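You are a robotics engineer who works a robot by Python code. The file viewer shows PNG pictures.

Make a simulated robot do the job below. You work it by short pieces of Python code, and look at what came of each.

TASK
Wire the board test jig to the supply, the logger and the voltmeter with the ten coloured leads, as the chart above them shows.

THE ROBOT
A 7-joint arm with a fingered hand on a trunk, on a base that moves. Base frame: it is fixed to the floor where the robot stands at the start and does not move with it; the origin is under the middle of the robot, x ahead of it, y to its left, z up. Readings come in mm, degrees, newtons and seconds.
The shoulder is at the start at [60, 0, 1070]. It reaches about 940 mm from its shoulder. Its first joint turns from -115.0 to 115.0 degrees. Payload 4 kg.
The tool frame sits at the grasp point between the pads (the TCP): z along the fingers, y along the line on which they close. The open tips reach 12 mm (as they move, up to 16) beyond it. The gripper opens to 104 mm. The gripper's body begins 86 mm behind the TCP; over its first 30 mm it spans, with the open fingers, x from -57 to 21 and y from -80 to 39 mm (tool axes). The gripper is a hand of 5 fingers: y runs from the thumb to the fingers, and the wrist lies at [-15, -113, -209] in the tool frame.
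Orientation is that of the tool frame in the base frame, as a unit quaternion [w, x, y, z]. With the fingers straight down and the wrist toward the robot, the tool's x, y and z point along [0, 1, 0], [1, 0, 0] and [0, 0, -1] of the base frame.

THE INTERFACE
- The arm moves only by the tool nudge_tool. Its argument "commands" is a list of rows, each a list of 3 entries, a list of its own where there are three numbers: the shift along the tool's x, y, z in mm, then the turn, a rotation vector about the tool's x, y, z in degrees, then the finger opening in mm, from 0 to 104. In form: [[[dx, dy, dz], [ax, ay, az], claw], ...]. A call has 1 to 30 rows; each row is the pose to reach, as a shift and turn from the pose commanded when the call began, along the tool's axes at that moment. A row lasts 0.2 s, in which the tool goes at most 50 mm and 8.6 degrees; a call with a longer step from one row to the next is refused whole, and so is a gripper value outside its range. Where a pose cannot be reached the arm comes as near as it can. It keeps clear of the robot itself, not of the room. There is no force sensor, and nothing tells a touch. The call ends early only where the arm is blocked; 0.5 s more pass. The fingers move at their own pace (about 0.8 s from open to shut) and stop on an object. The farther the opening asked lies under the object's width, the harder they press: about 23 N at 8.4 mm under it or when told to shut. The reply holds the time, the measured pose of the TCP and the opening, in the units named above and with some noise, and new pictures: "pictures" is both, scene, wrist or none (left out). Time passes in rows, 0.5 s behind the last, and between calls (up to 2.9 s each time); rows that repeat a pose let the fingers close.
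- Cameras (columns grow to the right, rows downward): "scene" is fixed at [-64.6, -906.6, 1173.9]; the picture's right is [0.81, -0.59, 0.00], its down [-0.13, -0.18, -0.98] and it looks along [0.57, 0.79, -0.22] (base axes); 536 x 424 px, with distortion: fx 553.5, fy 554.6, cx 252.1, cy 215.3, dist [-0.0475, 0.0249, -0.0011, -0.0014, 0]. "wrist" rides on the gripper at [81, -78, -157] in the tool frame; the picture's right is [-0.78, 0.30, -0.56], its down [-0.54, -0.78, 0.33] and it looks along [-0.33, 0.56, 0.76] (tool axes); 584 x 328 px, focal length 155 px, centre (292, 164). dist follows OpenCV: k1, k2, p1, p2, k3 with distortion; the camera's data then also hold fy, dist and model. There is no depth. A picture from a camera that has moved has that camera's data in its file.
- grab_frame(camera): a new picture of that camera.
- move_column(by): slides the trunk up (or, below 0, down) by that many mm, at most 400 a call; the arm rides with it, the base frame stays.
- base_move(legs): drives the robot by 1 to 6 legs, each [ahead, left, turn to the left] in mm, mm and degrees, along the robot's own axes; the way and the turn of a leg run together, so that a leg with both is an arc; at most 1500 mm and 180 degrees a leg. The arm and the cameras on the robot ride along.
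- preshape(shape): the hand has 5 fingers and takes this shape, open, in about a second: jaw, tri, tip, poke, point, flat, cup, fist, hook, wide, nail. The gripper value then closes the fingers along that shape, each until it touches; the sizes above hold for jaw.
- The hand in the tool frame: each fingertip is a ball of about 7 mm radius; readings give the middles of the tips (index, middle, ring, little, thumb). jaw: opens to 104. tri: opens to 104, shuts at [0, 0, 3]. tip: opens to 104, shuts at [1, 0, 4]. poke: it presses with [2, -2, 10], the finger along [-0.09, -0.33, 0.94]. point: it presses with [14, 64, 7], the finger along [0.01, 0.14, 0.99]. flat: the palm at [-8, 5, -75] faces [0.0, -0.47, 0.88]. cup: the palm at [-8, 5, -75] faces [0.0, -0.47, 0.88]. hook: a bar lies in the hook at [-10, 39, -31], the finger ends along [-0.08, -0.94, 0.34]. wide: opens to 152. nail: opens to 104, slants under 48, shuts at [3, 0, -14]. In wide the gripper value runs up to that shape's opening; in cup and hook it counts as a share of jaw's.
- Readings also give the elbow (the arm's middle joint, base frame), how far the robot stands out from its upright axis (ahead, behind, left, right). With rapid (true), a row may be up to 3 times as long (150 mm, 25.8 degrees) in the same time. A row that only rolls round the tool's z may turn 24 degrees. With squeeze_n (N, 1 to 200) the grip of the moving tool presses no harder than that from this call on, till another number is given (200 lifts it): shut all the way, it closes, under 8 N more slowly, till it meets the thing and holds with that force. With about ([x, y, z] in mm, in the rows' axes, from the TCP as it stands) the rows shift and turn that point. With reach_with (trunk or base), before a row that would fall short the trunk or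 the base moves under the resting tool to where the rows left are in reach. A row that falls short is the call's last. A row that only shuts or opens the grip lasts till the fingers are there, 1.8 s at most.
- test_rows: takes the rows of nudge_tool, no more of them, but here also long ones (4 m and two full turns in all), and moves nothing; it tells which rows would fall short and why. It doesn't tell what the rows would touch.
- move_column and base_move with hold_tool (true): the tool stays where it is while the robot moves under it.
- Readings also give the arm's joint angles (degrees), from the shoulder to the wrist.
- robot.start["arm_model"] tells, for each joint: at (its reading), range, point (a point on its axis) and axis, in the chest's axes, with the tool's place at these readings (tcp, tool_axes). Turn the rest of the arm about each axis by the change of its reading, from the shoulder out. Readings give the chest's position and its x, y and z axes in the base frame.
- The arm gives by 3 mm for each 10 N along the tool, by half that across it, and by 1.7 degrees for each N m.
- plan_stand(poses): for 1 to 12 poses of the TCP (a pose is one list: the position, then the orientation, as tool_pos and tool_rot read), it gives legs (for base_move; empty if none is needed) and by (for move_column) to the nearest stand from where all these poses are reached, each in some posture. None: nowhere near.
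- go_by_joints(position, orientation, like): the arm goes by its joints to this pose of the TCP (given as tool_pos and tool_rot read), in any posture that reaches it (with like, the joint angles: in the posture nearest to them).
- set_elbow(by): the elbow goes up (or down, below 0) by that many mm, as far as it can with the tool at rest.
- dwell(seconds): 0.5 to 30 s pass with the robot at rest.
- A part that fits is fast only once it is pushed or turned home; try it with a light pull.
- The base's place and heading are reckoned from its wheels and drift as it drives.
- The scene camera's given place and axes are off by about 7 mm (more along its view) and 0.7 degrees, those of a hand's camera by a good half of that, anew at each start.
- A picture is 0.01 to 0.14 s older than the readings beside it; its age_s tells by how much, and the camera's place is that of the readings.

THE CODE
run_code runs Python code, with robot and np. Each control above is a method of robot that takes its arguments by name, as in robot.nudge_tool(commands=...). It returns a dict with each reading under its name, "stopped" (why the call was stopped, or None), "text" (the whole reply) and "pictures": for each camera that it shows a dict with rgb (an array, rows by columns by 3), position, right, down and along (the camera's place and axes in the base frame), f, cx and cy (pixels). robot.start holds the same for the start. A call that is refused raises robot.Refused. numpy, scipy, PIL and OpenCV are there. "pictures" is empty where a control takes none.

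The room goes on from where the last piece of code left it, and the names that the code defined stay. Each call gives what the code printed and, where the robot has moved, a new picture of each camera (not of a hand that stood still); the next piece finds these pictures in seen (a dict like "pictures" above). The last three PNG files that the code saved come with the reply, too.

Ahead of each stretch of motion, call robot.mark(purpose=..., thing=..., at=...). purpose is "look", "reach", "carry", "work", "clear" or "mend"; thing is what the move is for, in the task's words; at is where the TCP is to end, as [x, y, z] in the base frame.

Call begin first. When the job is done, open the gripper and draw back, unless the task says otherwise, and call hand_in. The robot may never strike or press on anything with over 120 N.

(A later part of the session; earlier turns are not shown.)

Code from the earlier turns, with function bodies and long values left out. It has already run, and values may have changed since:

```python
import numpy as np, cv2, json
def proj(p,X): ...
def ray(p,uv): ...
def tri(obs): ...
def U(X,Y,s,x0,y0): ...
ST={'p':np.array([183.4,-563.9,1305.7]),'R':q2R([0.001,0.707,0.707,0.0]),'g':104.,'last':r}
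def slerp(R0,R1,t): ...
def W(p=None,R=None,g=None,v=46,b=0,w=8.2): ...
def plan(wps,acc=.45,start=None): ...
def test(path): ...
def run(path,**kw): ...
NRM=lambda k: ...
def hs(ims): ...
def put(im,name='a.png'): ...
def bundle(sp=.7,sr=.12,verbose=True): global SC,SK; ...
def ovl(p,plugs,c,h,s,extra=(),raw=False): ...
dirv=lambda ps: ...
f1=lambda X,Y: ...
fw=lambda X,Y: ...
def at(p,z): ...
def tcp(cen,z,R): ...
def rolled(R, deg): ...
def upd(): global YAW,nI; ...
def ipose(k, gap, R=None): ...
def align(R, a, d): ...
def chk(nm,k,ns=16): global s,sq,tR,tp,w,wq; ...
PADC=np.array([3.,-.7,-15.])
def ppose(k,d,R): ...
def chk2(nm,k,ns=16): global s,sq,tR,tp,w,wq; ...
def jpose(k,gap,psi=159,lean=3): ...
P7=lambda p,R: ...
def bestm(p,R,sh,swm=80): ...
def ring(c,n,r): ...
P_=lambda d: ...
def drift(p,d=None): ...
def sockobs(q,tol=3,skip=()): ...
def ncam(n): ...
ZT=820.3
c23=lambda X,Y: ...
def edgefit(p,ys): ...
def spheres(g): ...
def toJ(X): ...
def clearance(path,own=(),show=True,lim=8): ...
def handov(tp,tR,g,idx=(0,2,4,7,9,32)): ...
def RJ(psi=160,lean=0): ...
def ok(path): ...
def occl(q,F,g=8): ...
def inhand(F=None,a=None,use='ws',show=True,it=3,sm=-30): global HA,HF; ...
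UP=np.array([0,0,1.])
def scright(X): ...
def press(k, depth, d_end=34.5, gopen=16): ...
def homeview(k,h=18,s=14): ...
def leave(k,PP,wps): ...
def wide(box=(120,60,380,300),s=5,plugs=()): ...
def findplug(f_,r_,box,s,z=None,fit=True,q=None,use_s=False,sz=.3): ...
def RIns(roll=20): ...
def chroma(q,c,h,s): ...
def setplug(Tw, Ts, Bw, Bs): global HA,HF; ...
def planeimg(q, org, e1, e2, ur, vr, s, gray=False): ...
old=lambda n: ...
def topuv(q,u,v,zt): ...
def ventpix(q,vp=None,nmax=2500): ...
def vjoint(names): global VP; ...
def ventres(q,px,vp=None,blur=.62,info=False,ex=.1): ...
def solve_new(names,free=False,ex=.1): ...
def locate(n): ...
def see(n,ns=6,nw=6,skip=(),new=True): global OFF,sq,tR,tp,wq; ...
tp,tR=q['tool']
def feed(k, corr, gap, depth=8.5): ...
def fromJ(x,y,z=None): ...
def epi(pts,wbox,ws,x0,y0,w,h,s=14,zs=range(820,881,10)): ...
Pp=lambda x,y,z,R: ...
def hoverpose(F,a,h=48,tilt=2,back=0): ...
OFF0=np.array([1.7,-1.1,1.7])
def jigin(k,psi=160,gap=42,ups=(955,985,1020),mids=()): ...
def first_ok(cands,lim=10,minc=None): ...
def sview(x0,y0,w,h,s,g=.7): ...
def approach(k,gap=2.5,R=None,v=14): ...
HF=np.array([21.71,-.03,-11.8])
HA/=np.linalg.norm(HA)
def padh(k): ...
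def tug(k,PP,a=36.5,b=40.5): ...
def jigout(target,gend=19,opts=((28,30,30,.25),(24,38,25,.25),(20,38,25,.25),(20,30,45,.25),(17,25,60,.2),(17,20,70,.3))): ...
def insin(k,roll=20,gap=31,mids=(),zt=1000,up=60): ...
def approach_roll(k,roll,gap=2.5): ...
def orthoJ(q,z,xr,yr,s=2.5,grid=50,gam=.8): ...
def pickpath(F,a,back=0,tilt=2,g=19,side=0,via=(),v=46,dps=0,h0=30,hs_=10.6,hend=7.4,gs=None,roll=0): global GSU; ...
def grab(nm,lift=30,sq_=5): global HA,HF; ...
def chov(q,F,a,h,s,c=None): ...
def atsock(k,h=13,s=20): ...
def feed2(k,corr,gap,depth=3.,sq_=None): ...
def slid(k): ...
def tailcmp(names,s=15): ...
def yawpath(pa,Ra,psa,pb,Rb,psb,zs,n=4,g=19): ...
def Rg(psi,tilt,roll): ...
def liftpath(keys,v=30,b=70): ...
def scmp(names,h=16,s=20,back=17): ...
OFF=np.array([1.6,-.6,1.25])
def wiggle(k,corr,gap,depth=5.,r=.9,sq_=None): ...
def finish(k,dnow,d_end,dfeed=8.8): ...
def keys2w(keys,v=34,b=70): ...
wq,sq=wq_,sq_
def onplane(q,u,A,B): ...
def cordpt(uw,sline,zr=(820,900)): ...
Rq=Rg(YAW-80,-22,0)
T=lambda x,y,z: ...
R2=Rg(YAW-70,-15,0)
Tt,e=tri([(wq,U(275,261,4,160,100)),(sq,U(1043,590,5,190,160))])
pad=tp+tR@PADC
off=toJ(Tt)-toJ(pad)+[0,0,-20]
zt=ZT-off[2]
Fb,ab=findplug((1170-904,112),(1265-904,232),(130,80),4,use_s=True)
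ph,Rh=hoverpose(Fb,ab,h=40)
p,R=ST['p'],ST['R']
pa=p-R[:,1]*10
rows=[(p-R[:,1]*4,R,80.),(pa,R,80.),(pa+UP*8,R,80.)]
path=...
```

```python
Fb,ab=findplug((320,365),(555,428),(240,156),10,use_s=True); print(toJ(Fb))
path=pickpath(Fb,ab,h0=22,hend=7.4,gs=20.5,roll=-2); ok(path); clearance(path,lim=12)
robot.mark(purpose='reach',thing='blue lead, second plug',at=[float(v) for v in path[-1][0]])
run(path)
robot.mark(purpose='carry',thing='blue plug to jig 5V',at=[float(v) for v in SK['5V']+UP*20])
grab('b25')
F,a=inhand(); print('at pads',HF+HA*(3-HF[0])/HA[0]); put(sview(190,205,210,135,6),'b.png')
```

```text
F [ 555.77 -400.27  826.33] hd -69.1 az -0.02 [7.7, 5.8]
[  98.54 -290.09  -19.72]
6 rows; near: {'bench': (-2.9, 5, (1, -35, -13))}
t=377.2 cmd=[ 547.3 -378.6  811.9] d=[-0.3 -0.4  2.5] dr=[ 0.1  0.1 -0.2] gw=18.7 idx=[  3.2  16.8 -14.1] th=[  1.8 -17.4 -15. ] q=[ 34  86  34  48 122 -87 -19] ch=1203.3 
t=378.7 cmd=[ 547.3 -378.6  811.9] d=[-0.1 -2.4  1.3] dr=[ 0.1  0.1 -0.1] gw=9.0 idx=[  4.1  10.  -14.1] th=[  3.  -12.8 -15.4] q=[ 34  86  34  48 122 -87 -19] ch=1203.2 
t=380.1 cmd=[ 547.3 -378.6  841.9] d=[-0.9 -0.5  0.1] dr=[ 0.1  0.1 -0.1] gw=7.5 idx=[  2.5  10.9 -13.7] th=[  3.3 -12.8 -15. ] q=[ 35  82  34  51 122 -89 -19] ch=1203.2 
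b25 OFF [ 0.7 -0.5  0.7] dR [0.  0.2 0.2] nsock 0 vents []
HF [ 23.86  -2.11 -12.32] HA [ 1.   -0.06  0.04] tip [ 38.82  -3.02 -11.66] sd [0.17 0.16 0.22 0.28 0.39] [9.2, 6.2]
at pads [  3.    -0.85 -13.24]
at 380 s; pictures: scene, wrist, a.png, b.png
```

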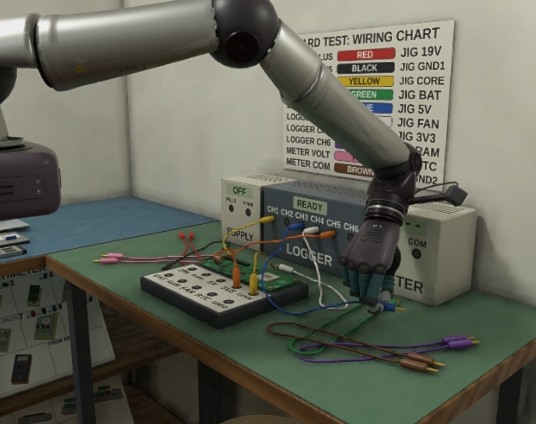

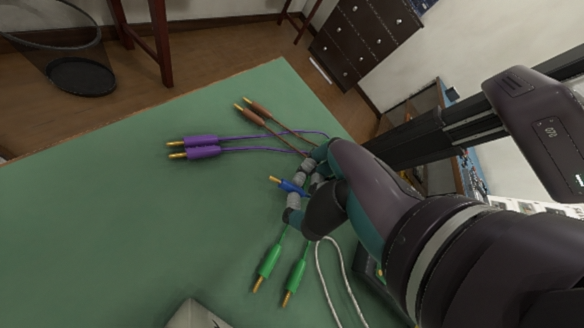

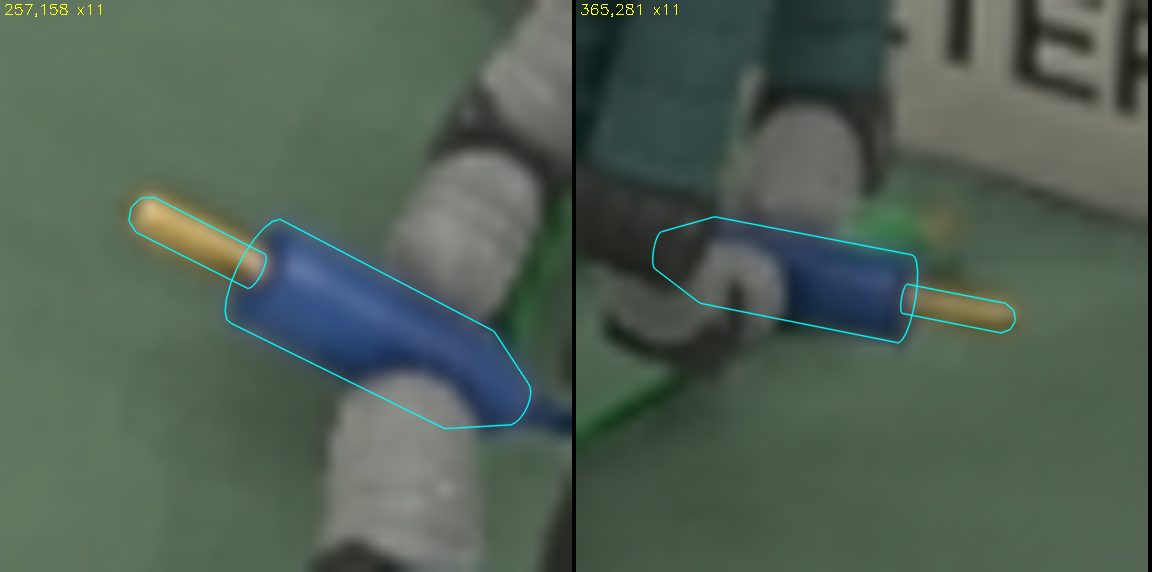

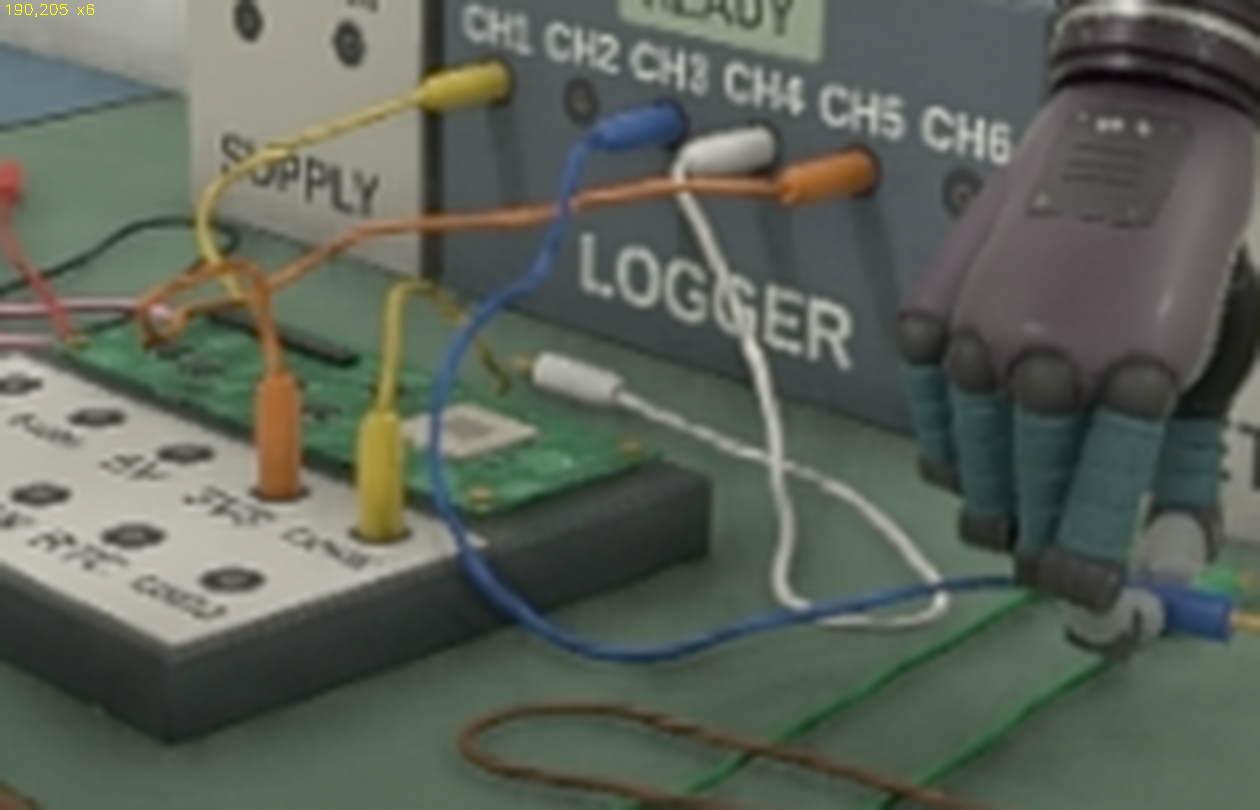

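```python
Rj=align(RJ(160),HA,-UP); pj=ipose('5V',42,Rj)-OFF0
def endw(): return [W(pj+UP*28+dirv(YAW)*10,Rj,0,v=30,b=18),W(pj,Rj,0,v=14)]
CA={'A1':keys2w([((85,-250,935),(-85,-3,0)),((65,-170,1000),(-135,-25,0)),((60,-70,1005),(-180,-58,0))])+endw(),
    'A2':keys2w([((85,-250,935),(-85,-5,0)),((70,-190,1010),(-140,-35,0)),((75,-90,1020),(-175,-65,0))])+endw()}
for nm,w in CA.items():
    w[0]['v']=24; w[0]['b']=40
    path=plan(w); clearance(path,lim=12); print(nm,test(path+[(pj-UP*d,Rj,0.) for d in (20,40,53)])[:300])
```

```text
24 rows; near: {}
A1 would fall short: row 21 (row 21: the arm would meet the robot's body; short by 9.0 mm and 3.0 degrees; another posture of the arm reaches the last pose; with reach_with the robot looks for a place from which the rows are in reach)
fingertips at the last pose, as now bent (base frame): [[430.0, -111
24 rows; near: {}
A2 would fall short: row 21 (row 21: the arm would meet the robot's body; short by 13.0 mm and 4.0 degrees; another posture of the arm reaches the last pose; with reach_with the robot looks for a place from which the rows are in reach)
fingertips at the last pose, as now bent (base frame): [[430.0, -11
at 380 s; pictures: scene, wrist
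```

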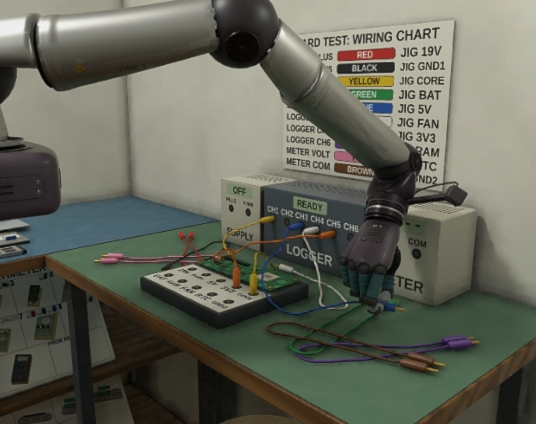

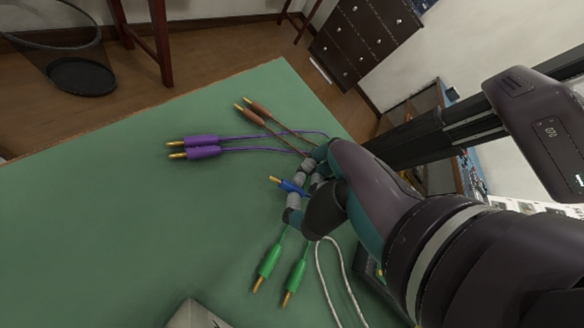

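```python
see('b2x',5,5)
put(sview(150,150,386,230,4),'a.png'); put(wide((0,0,584,328),2),'b.png')
print(toJ(tp+tR@PADC), toJ(pj), Rj)
for k,v in CA.items():
    print(k,[ (np.round(toJ(w['p']+w['R']@PADC)).tolist()) for w in v])
```

```text
b2x OFF [ 0.7 -0.5  0.7] dR [0.  0.2 0.2] nsock 0 vents []
[  93.76 -270.63   11.68] [10.75 -3.93 79.38] [[-0.02  0.34  0.94]
 [ 0.07  0.94 -0.34]
 [-1.    0.06 -0.04]]
A1 [[84.0, -249.0, 88.0], [64.0, -169.0, 153.0], [59.0, -69.0, 158.0], [7.0, 2.0, 105.0], [-3.0, 2.0, 77.0]]
A2 [[84.0, -249.0, 88.0], [69.0, -189.0, 163.0], [74.0, -89.0, 173.0], [7.0, 2.0, 105.0], [-3.0, 2.0, 77.0]]
at 380 s; pictures: a.png, b.png
```

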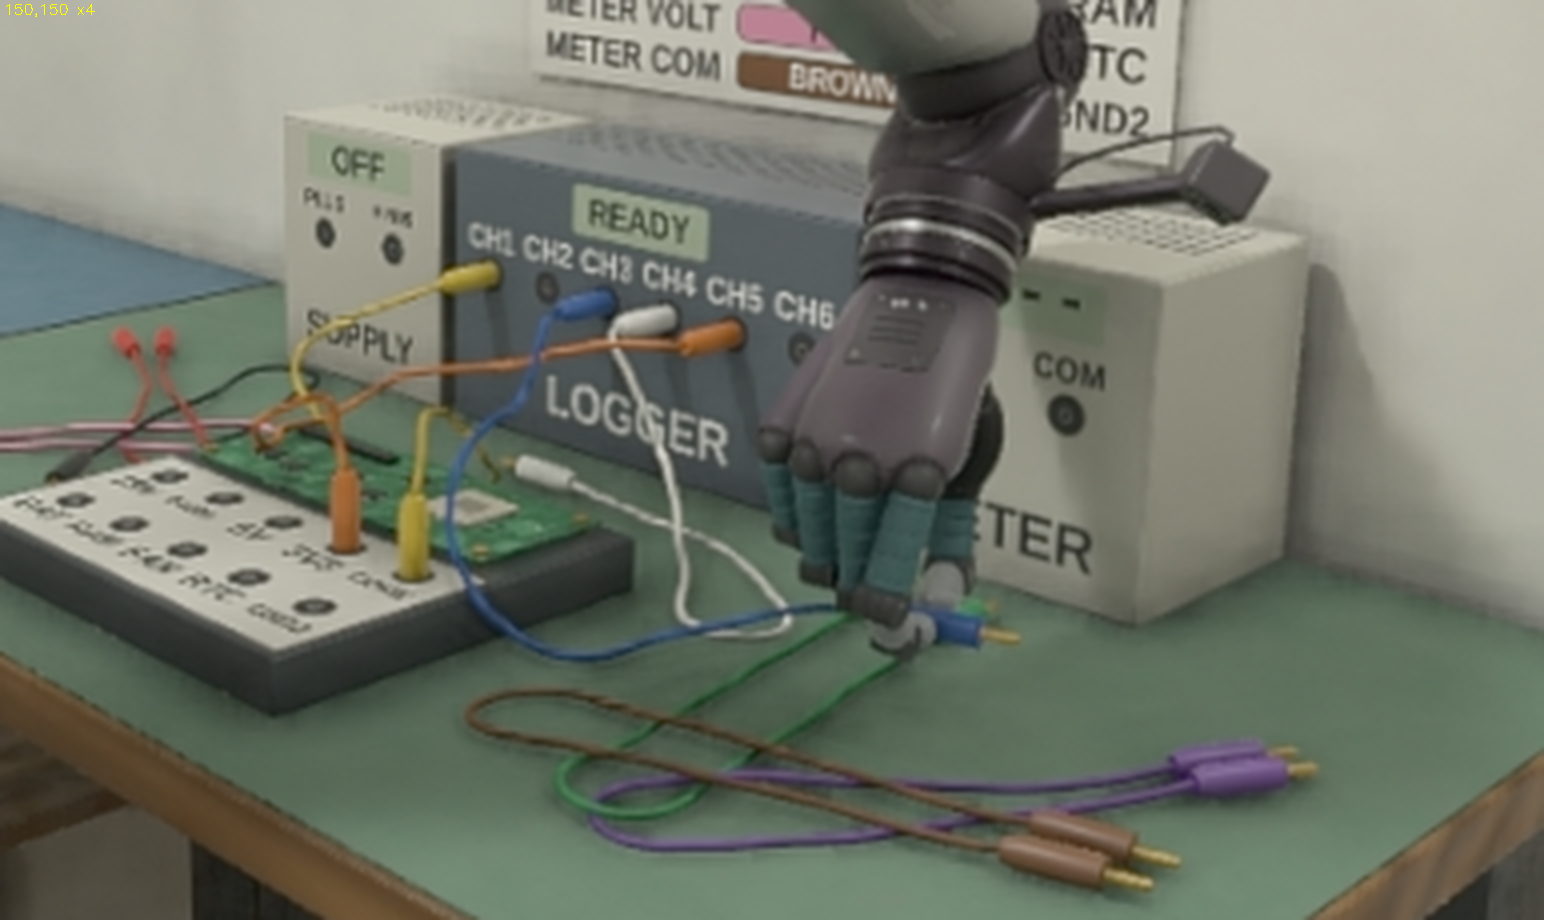

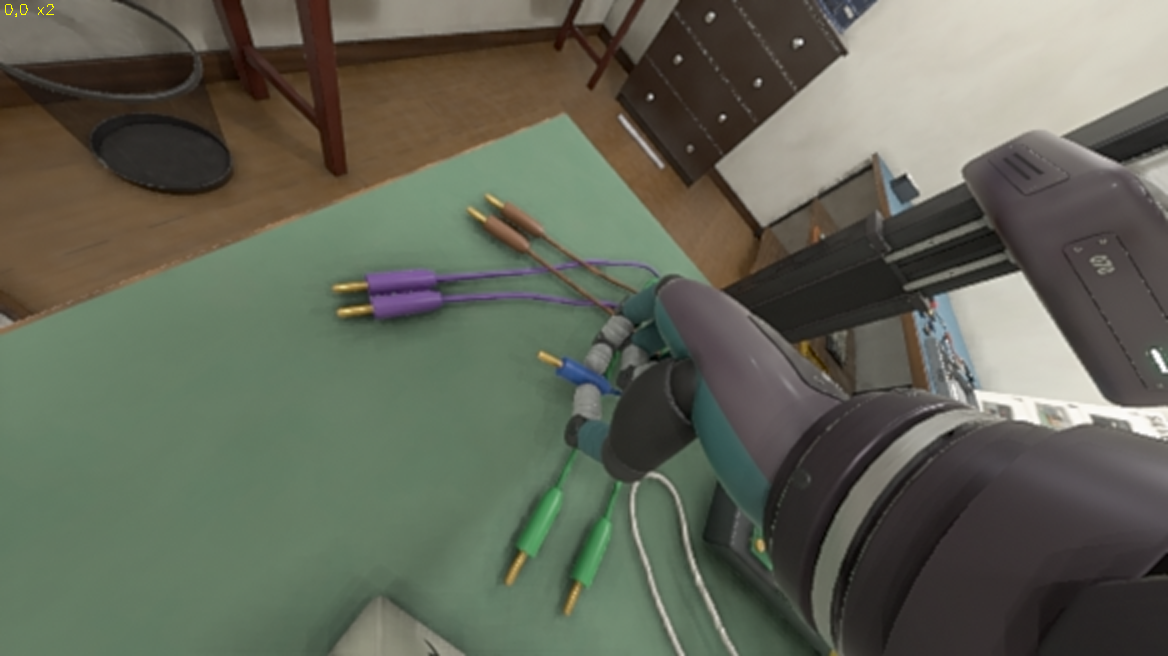

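```python
Rj=align(RJ(160),HA,-NRM('5V')); pj=ipose('5V',42,Rj)-OFF0
res={}
def mk(keys,endup=28,endfw=10):
    w=keys2w(keys); w[0]['v']=24; w[0]['b']=40
    return plan(w+[W(pj+UP*endup+dirv(YAW)*endfw,Rj,0,v=30,b=18),W(pj,Rj,0,v=14)])
V={
 'a':[((85,-250,935),(-85,-3,0)),((70,-170,1000),(-135,-25,0)),((70,-70,990),(-180,-58,0))],
 'b':[((85,-250,935),(-85,-3,0)),((80,-170,1000),(-135,-15,0)),((80,-70,1000),(-190,-45,0))],
 'c':[((85,-250,935),(-85,-3,0)),((80,-170,1020),(-130,-35,0)),((80,-70,1020),(-170,-75,0))],
 'd':[((85,-250,935),(-85,-3,0)),((80,-170,1060),(-135,-25,0)),((80,-70,1040),(-180,-58,0))],
 'e':[((85,-250,935),(-85,-3,0)),((80,-170,1000),(-150,-10,0)),((80,-60,990),(-205,-40,0))],
 'f':[((85,-250,935),(-85,-3,0)),((80,-170,1000),(-120,-45,0)),((80,-60,990),(-160,-80,0))],
}
for k,keys in V.items():
    p=mk(keys); res[k]=p; print(k,len(p),test(p)[:420]); 
```

```text
a 24 would fall short: row 21 (row 21: the arm would meet the robot's body; short by 7.0 mm and 3.0 degrees; another posture of the arm reaches the last pose; with reach_with the robot looks for a place from which the rows are in reach)
fingertips at the last pose, as now bent (base frame): [[431.0, -111.0, 925.0], [386.0, -109.0, 939.0], [379.0, -110.0, 955.0], [375.0, -110.0, 967.0], [422.0, -132.0, 924.0]]
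b 25 every row is in reach
fingertips at the last pose, as now bent (base frame): [[431.0, -111.0, 925.0], [386.0, -109.0, 939.0], [379.0, -110.0, 955.0], [375.0, -110.0, 967.0], [422.0, -132.0, 924.0]]
c 24 would fall short: row 20, 21, 22, 23, 24 (row 20: the arm would meet the robot's body; short by 13.0 mm and 4.0 degrees; another posture of the arm reaches the last pose; with reach_with the robot looks for a place from which the rows are in reach)
fingertips at the last pose, as now bent (base frame): [[431.0, -111.0, 925.0], [386.0, -109.0, 939.0], [379.0, -110.0, 955.0], [375.0, -110.0, 967.0], [422.0, -132.0, 924
d 24 would fall short: row 21 (row 21: the arm would meet the robot's body; short by 7.0 mm and 2.0 degrees; another posture of the arm reaches the last pose; with reach_with the robot looks for a place from which the rows are in reach)
fingertips at the last pose, as now bent (base frame): [[431.0, -111.0, 925.0], [386.0, -109.0, 939.0], [379.0, -110.0, 955.0], [375.0, -110.0, 967.0], [422.0, -132.0, 924.0]]
e 27 every row is in reach
fingertips at the last pose, as now bent (base frame): [[431.0, -111.0, 925.0], [386.0, -109.0, 939.0], [379.0, -110.0, 955.0], [375.0, -110.0, 967.0], [422.0, -132.0, 924.0]]
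f 24 would fall short: row 19, 20, 21, 22, 23, 24 (row 19: the arm would meet the robot's body; short by 5.0 mm and 2.0 degrees; another posture of the arm reaches the last pose; with reach_with the robot looks for a place from which the rows are in reach)
fingertips at the last pose, as now bent (base frame): [[431.0, -111.0, 925.0], [386.0, -109.0, 939.0], [379.0, -110.0, 955.0], [375.0, -110.0, 967.0], [422.0, -132.0,
at 380 s; pictures: scene, wrist
```

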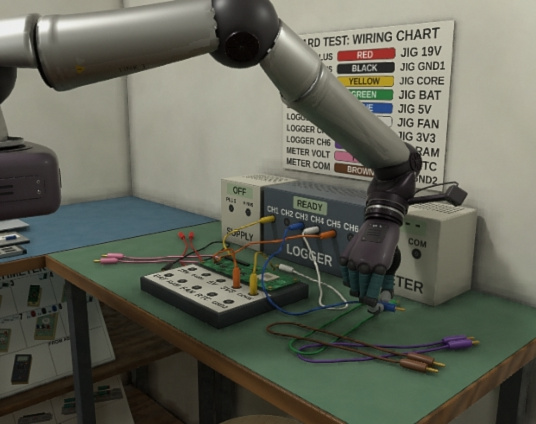

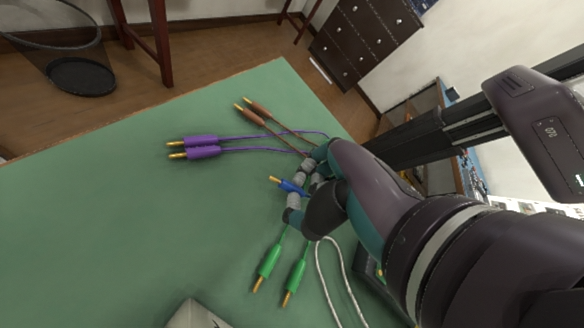

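```python
path=res['b']; clearance(path[2:],lim=15)
ext=path+[(pj-UP*30,Rj,0.),(pj-UP*55,Rj,0.)]
t=test(ext); print(t[:200])
if t.startswith('every'):
    robot.mark(purpose='carry',thing='blue lead plug to jig 5V',at=[float(v) for v in pj-UP*55])
    run(path,squeeze_n=9)
    see('b2h',6,6)
    o=inhand()
    put(sview(150,150,260,180,5),'b.png')
```

```text
23 rows; near: {}
every row is in reach
fingertips at the last pose, as now bent (base frame): [[430.0, -111.0, 870.0], [386.0, -109.0, 884.0], [379.0, -110.0, 900.0], [374.0, -110.0, 912.0], [422.0, -132.0, 869.0]]
t=386.7 cmd=[ 439.5 -124.5  925.4] d=[ 1.  -0.9  1.7] dr=[0.1 0.5 0.1] gw=6.7 idx=[  4.    9.7 -14. ] th=[  3.3 -12.8 -15. ] q=[ 68  94  24 130 110  76  47] ch=1201.2 
b2h OFF [ 0.5 -1.5  1.6] dR [0.  0.5 0.2] nsock 3 vents []
HF [ 22.9   -2.   -11.71] HA [ 1.   -0.04  0.02] tip [ 37.89  -2.57 -11.43] sd [0.44 0.14 0.23 0.2  0.44] [13.7, 12.4]
at 387 s; pictures: scene, wrist, a.png, b.png
```

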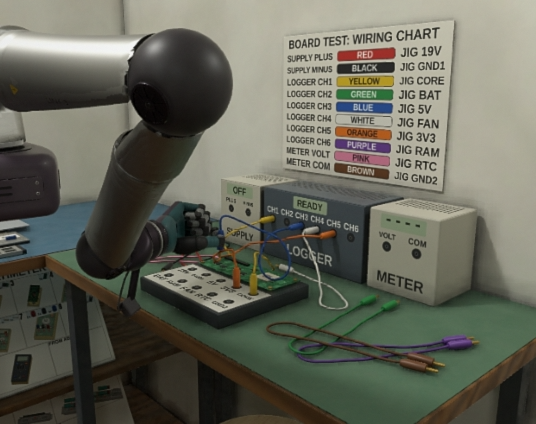

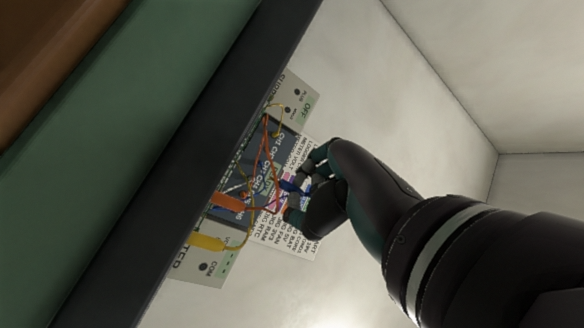

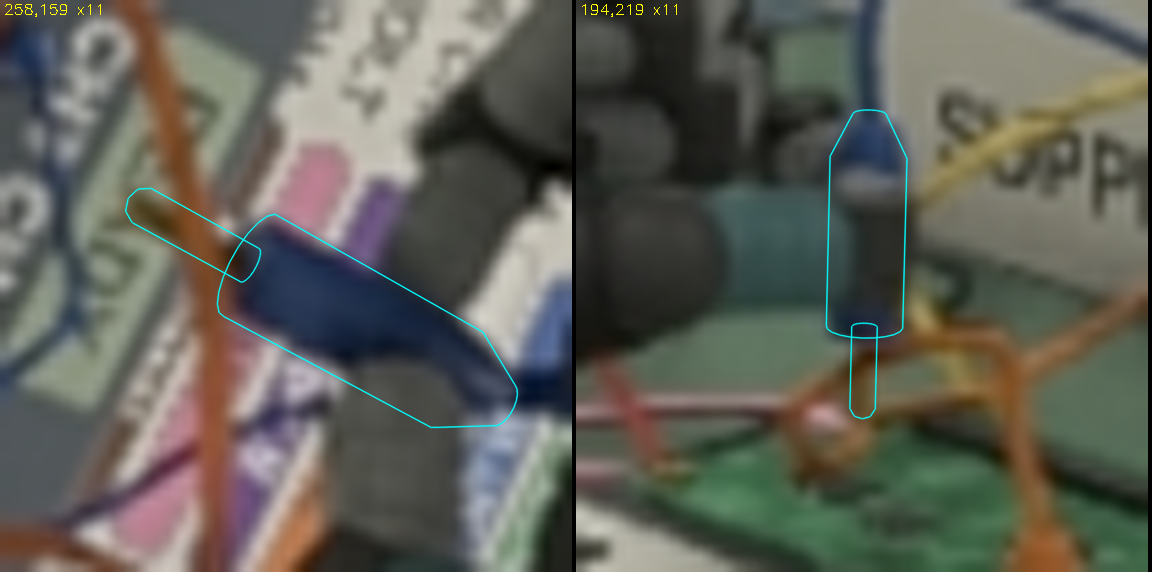

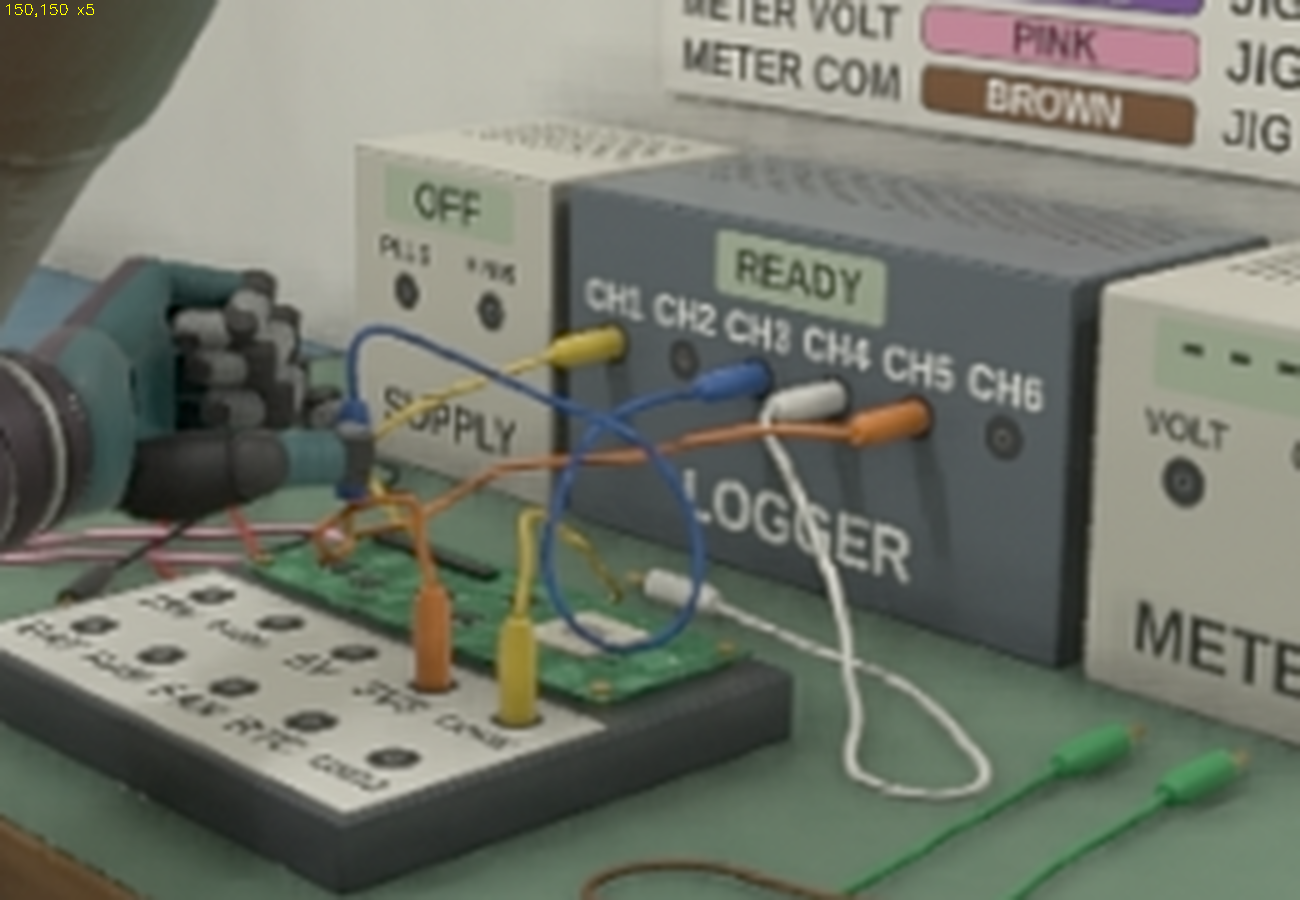

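```python
put(hs([wide((200,100,330,240),7),sview(200,225,60,60,16)]),'a.png')
print(toJ(wq['position']),toJ(tp+tR@(HF+15*HA)))
```

```text
[-171.61   -2.44    0.38] [-1.18  0.02 43.64]
at 387 s; pictures: a.png
```

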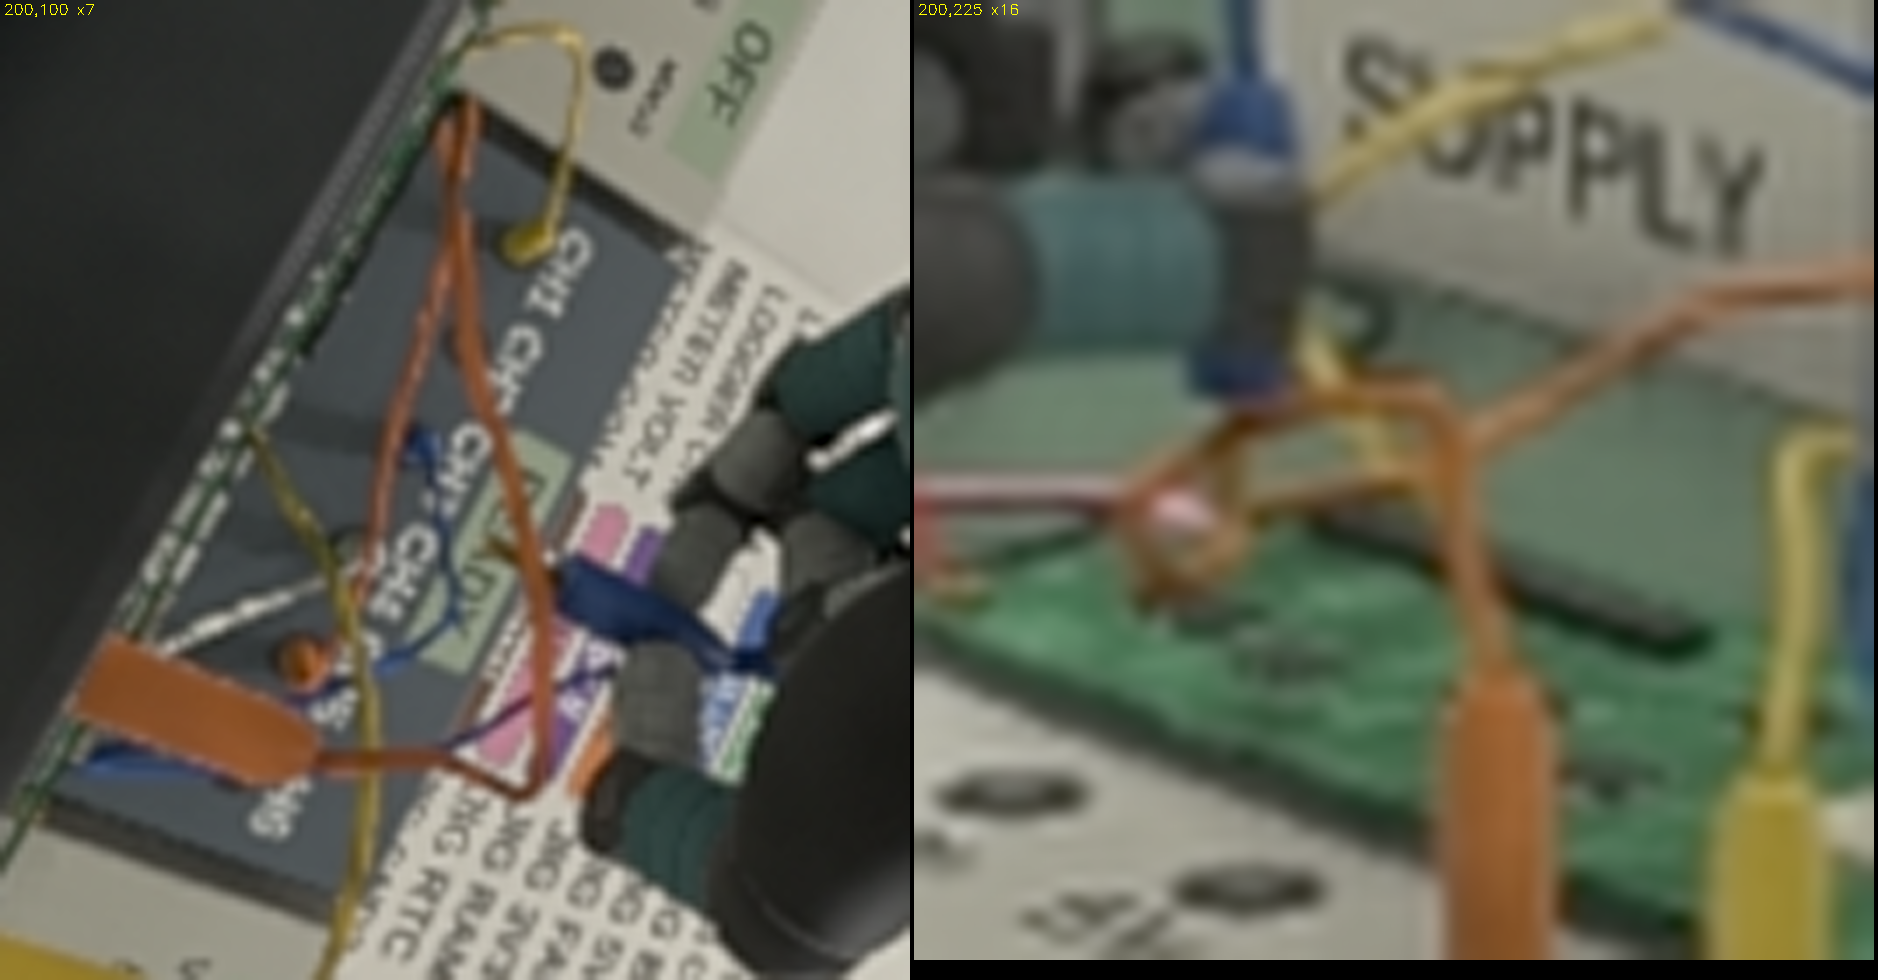

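```python
sl=[U(x,y,16,200,225) for x,y in ((581,680),(556,560),(531,420),(496,395),(406,400),(326,420),(256,470),(206,520),(246,590))]
def cordpt2(uw,sline,dr=(100,330)):
    best=None; L=np.array(sline); r=ray(wq,uw)
    for d_ in np.arange(dr[0],dr[1],.25):
        X=wq['position']+r*d_/np.linalg.norm(r); v=proj(sq,X)[0]
        for i in range(len(L)-1):
            d=L[i+1]-L[i]; t=np.clip((v-L[i])@d/(d@d),0,1); e=np.linalg.norm(v-L[i]-t*d)
            if best is None or e<best[0]: best=(e,X)
    return best[1],round(best[0],2)
for px in ((320,760),(440,760),(525,795),(545,700),(545,600),(515,500),(480,400),(462,300),(458,200),(445,130)):
    X,e=cordpt2(U(*px,7,200,100),sl); print(px,toJ(X).round(0),e)
S_=spheres(0); C=toJ(tp+S_[:,:3]@tR.T); print(np.c_[C,S_[:,3]].round(0)[:22])
```

```text
(320, 760) [  0. -42.  36.] 0.01
(440, 760) [  1. -35.  54.] 0.01
(525, 795) [-37. -28.  55.] 0.01
(545, 700) [-12. -18.  61.] 0.0
(545, 600) [-4. -5. 56.] 0.2
(515, 500) [20.  9. 50.] 0.01
(480, 400) [46. 25. 41.] 0.01
(462, 300) [65. 45. 30.] 0.0
(458, 200) [29. 54. 16.] 0.02
(445, 130) [101.  87.  11.] 0.02
[[  3.  11.  79.   8.]
 [  3.  20.  79.   8.]
 [  4.  28.  79.   8.]
 [  2.  40.  78.   8.]
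 [ -1.  53.  77.   9.]
 [-20.  50.  75.   9.]
 [-38.  46.  73.  11.]
 [ -9. -10.  78.   8.]
 [-11. -18.  79.   8.]
 [-14. -27.  79.  10.]
 [-32. -23.  80.  10.]
 [-49. -19.  79.  11.]
 [-66. -13.  78.  13.]
 [-84.  -6.  77.  15.]
 [-10.   9.  94.   8.]
 [ -4.  21.  94.   8.]
 [  1.  33.  96.   9.]
 [-19.  12. 111.   8.]
 [ -6.  34. 114.   9.]
 [-26.  13. 125.   8.]
 [-17.  31. 134.   9.]
 [-32.  10.  92.   7.]]
at 387 s; pictures: none, as the robot has not moved
```

```python
R=ST['R']; p0=ST['p']; X=dirv(YAW)
p1=p0+UP*24+X*1; p2=p0+UP*22-X*22; p3=p0+UP*4-X*24
path=plan([W(p1,R,0,v=14,b=8),W(p2,R,0,v=14,b=8),W(p3,R,0,v=14)])
ext=path+[(p3-UP*36,R,0.),(p0-UP*32,R,0.),(p0-UP*55,R,0.)]
t=test(ext); print(t[:300]); clearance(ext,lim=12)
if t.startswith('every'):
    robot.mark(purpose='mend',thing='blue plug, to the near side of the orange cord',at=[float(v) for v in p3])
    run(path)
    see('b2h2',6,6); o=inhand()
    put(hs([wide((200,100,330,240),7),sview(190,215,70,70,14)]),'b.png')
```

```text
every row is in reach
fingertips at the last pose, as now bent (base frame): [[430.0, -112.0, 869.0], [385.0, -109.0, 884.0], [378.0, -108.0, 900.0], [374.0, -109.0, 912.0], [422.0, -132.0, 869.0]]
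8 rows; near: {'jig': (6.2, 7, (6, -42, -85)), '3V3': (5.8, 7, (1, -30, -13))}
t=389.2 cmd=[ 415.6 -126.9  929.4] d=[ 0.8 -0.   2.4] dr=[-0.   0.6 -0. ] gw=5.9 idx=[  3.7   9.3 -13.1] th=[  3.7 -11.7 -14.5] q=[ 45  89   9 131 117 101  56] ch=1210.2 
b2h2 OFF [ 0.8 -0.5  1.8] dR [0.  0.5 0.1] nsock 3 vents []
HF [ 23.47  -1.35 -10.77] HA [ 1.   -0.03  0.03] tip [ 38.45  -1.85 -10.37] sd [0.62 0.17 0.21 0.31 0.59] [14.7, 9.8]
at 389 s; pictures: scene, wrist, a.png, b.png
```

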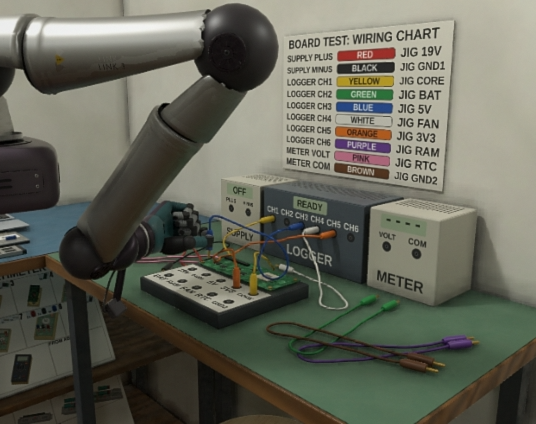

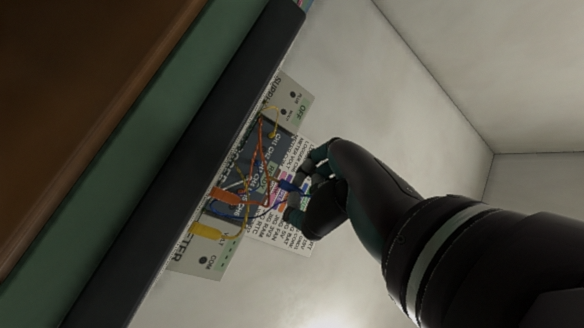

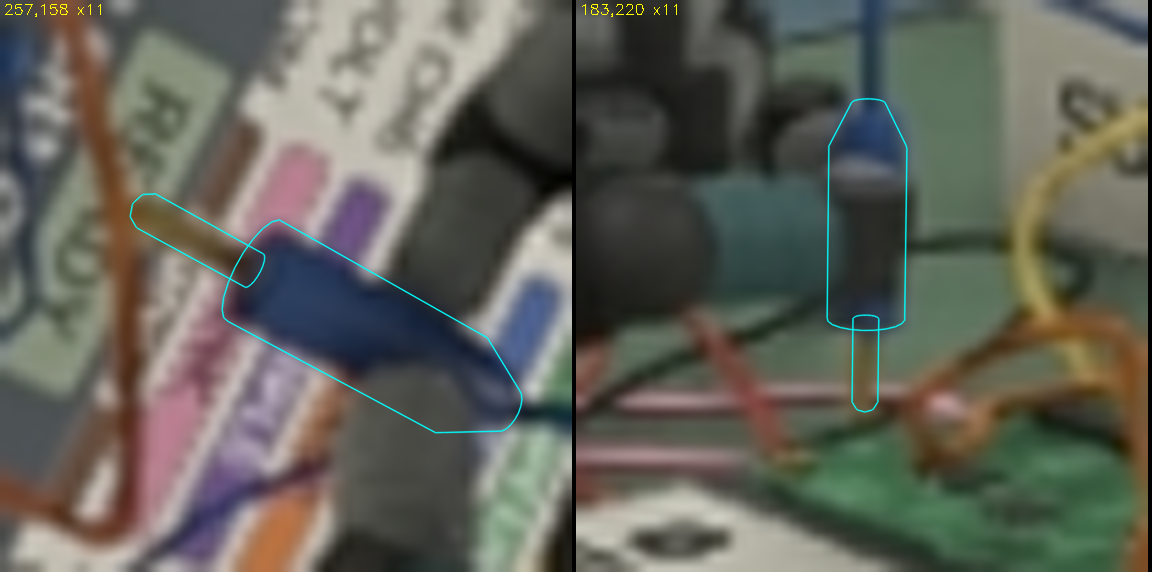

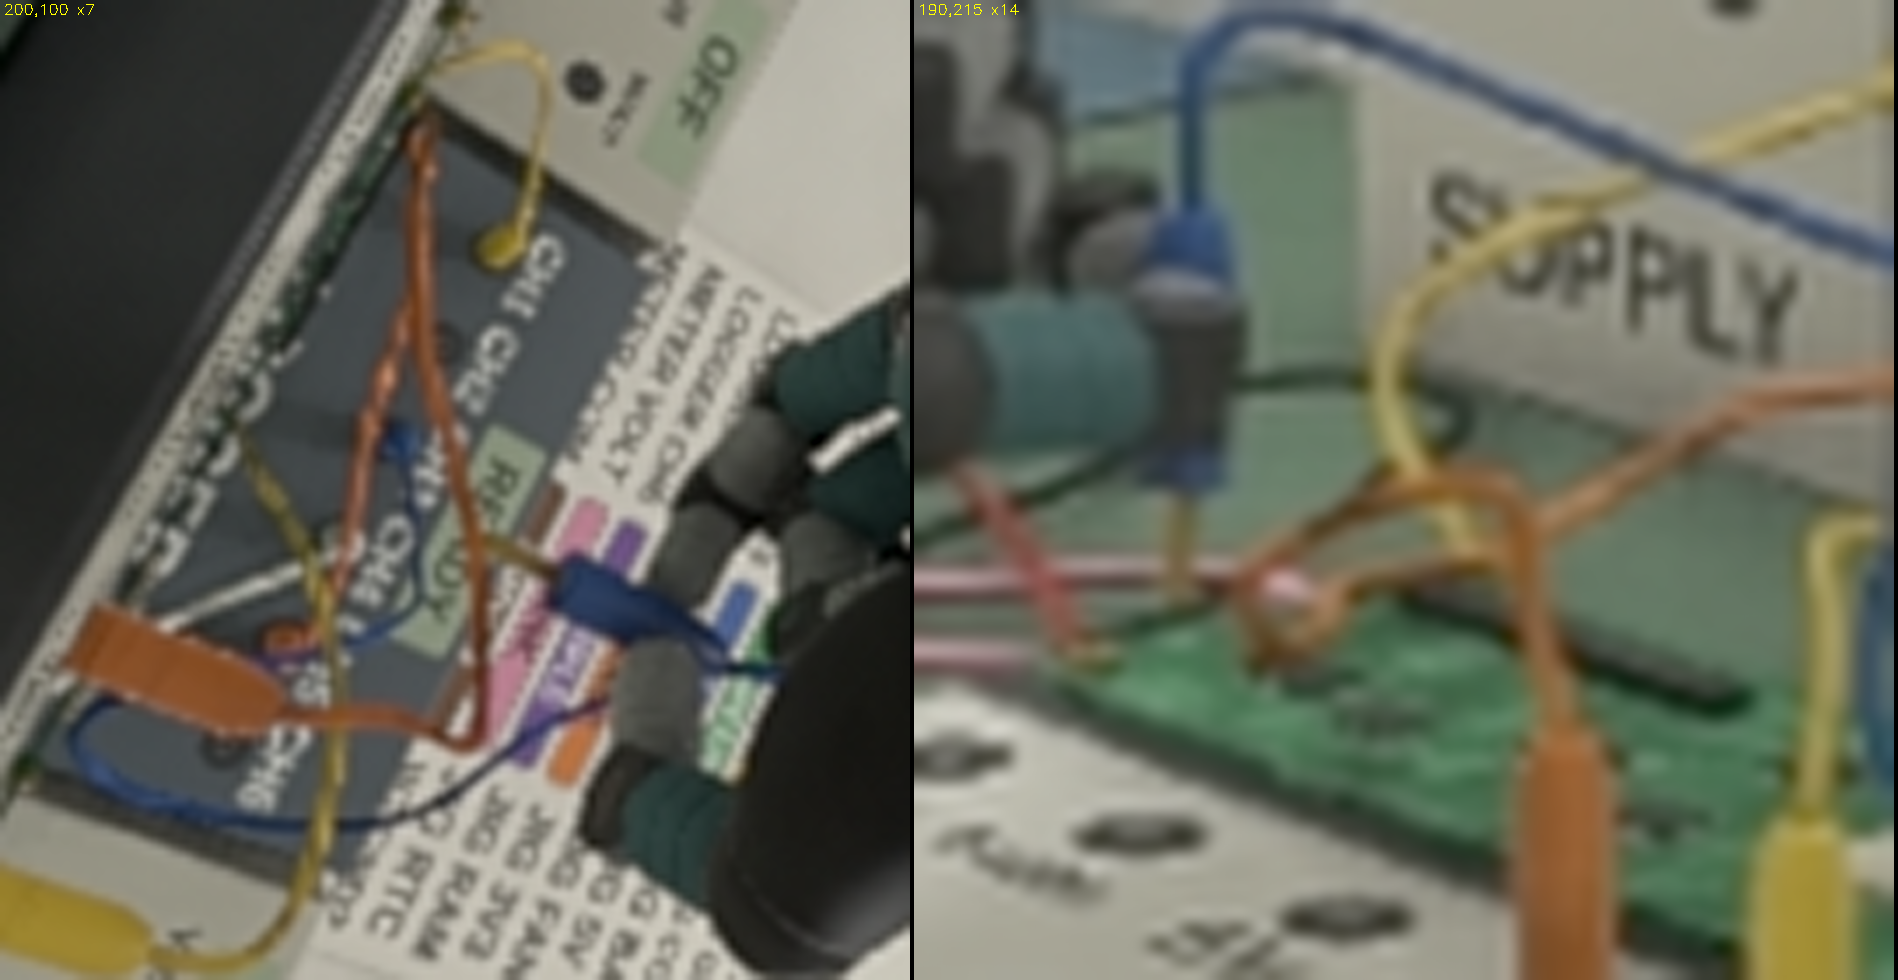

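```python
k='5V'; R=align(ST['R'],HA,-NRM(k)); p=ipose(k,2.5,R)-OFF
path=plan([W(p+UP*9-X*22,R,0,v=16,b=8),W(p+UP*7,R,0,v=12,b=4),W(p,R,0,v=5)]); clearance(path,lim=8); ok(path)
robot.mark(purpose='carry',thing='blue lead plug to jig 5V',at=[float(v) for v in p])
run(path)
see('b2a',8,4); atsock(k); put(sview(190,225,70,70,14),'b.png')
```

```text
6 rows; near: {}
t=390.8 cmd=[ 438.6 -124.5  885.7] d=[ 1.2 -0.6  2.7] dr=[-0.1  0.5 -0.2] gw=6.6 idx=[  3.7   9.  -13.5] th=[  2.9 -12.2 -16.1] q=[ 47  95  12 122 117  95  54] ch=1210.6 
b2a OFF [0.  0.2 2. ] dR [-0.   0.4  0.2] nsock 0 vents []
tip-mouth [-0.93  0.79  2.79]
mouth px [279. 368.] tip px [264. 338.]
at 391 s; pictures: scene, wrist, a.png, b.png
```

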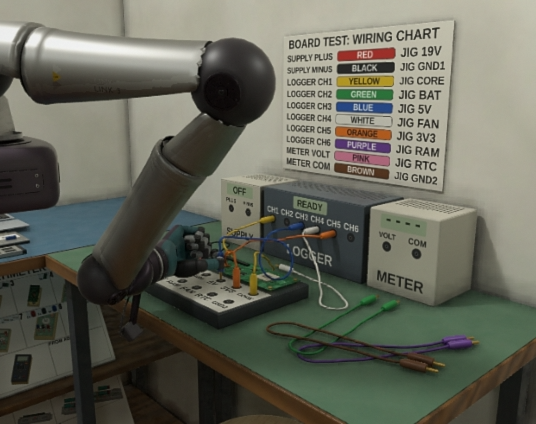

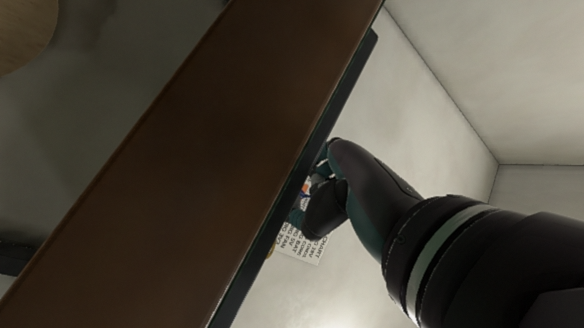

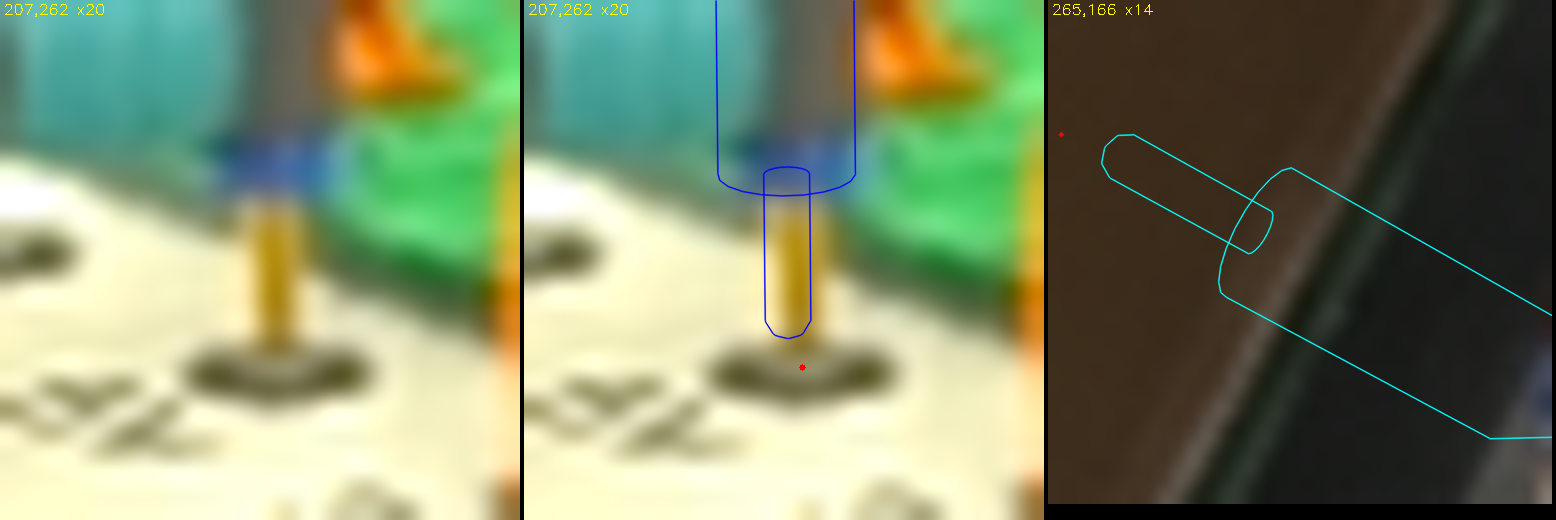

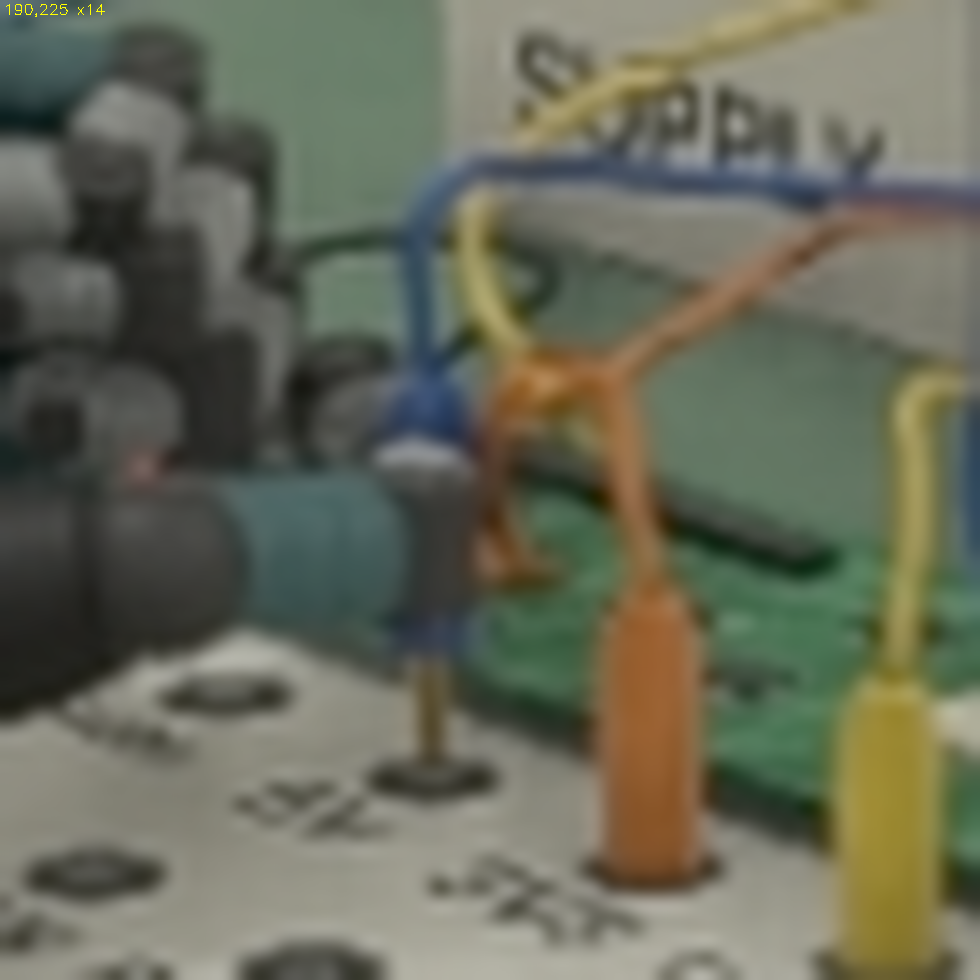

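```python
wiggle(k,(0.35,-0.3,0),2.3,5.2,sq_=10)
see('b2w',8,1); put(scmp(['b2a','b2w']),'a.png'); put(chroma(sq,SK[k]+8*NRM(k),13,20),'b.png')
```

```text
t=392.6 cmd=[ 438.9 -124.7  878.2] d=[ 0.8 -0.7  4. ] dr=[-0.1  0.3 -0.1] gw=5.7 idx=[  5.3   9.  -13.6] th=[  0.3 -10.7 -16.1] q=[ 47  96  12 121 117  95  54] ch=1210.6 
b2w OFF [0.1 0.6 3.6] dR [0.1 0.3 0.1] nsock 0 vents []
at 393 s; pictures: scene, wrist, a.png, b.png
```

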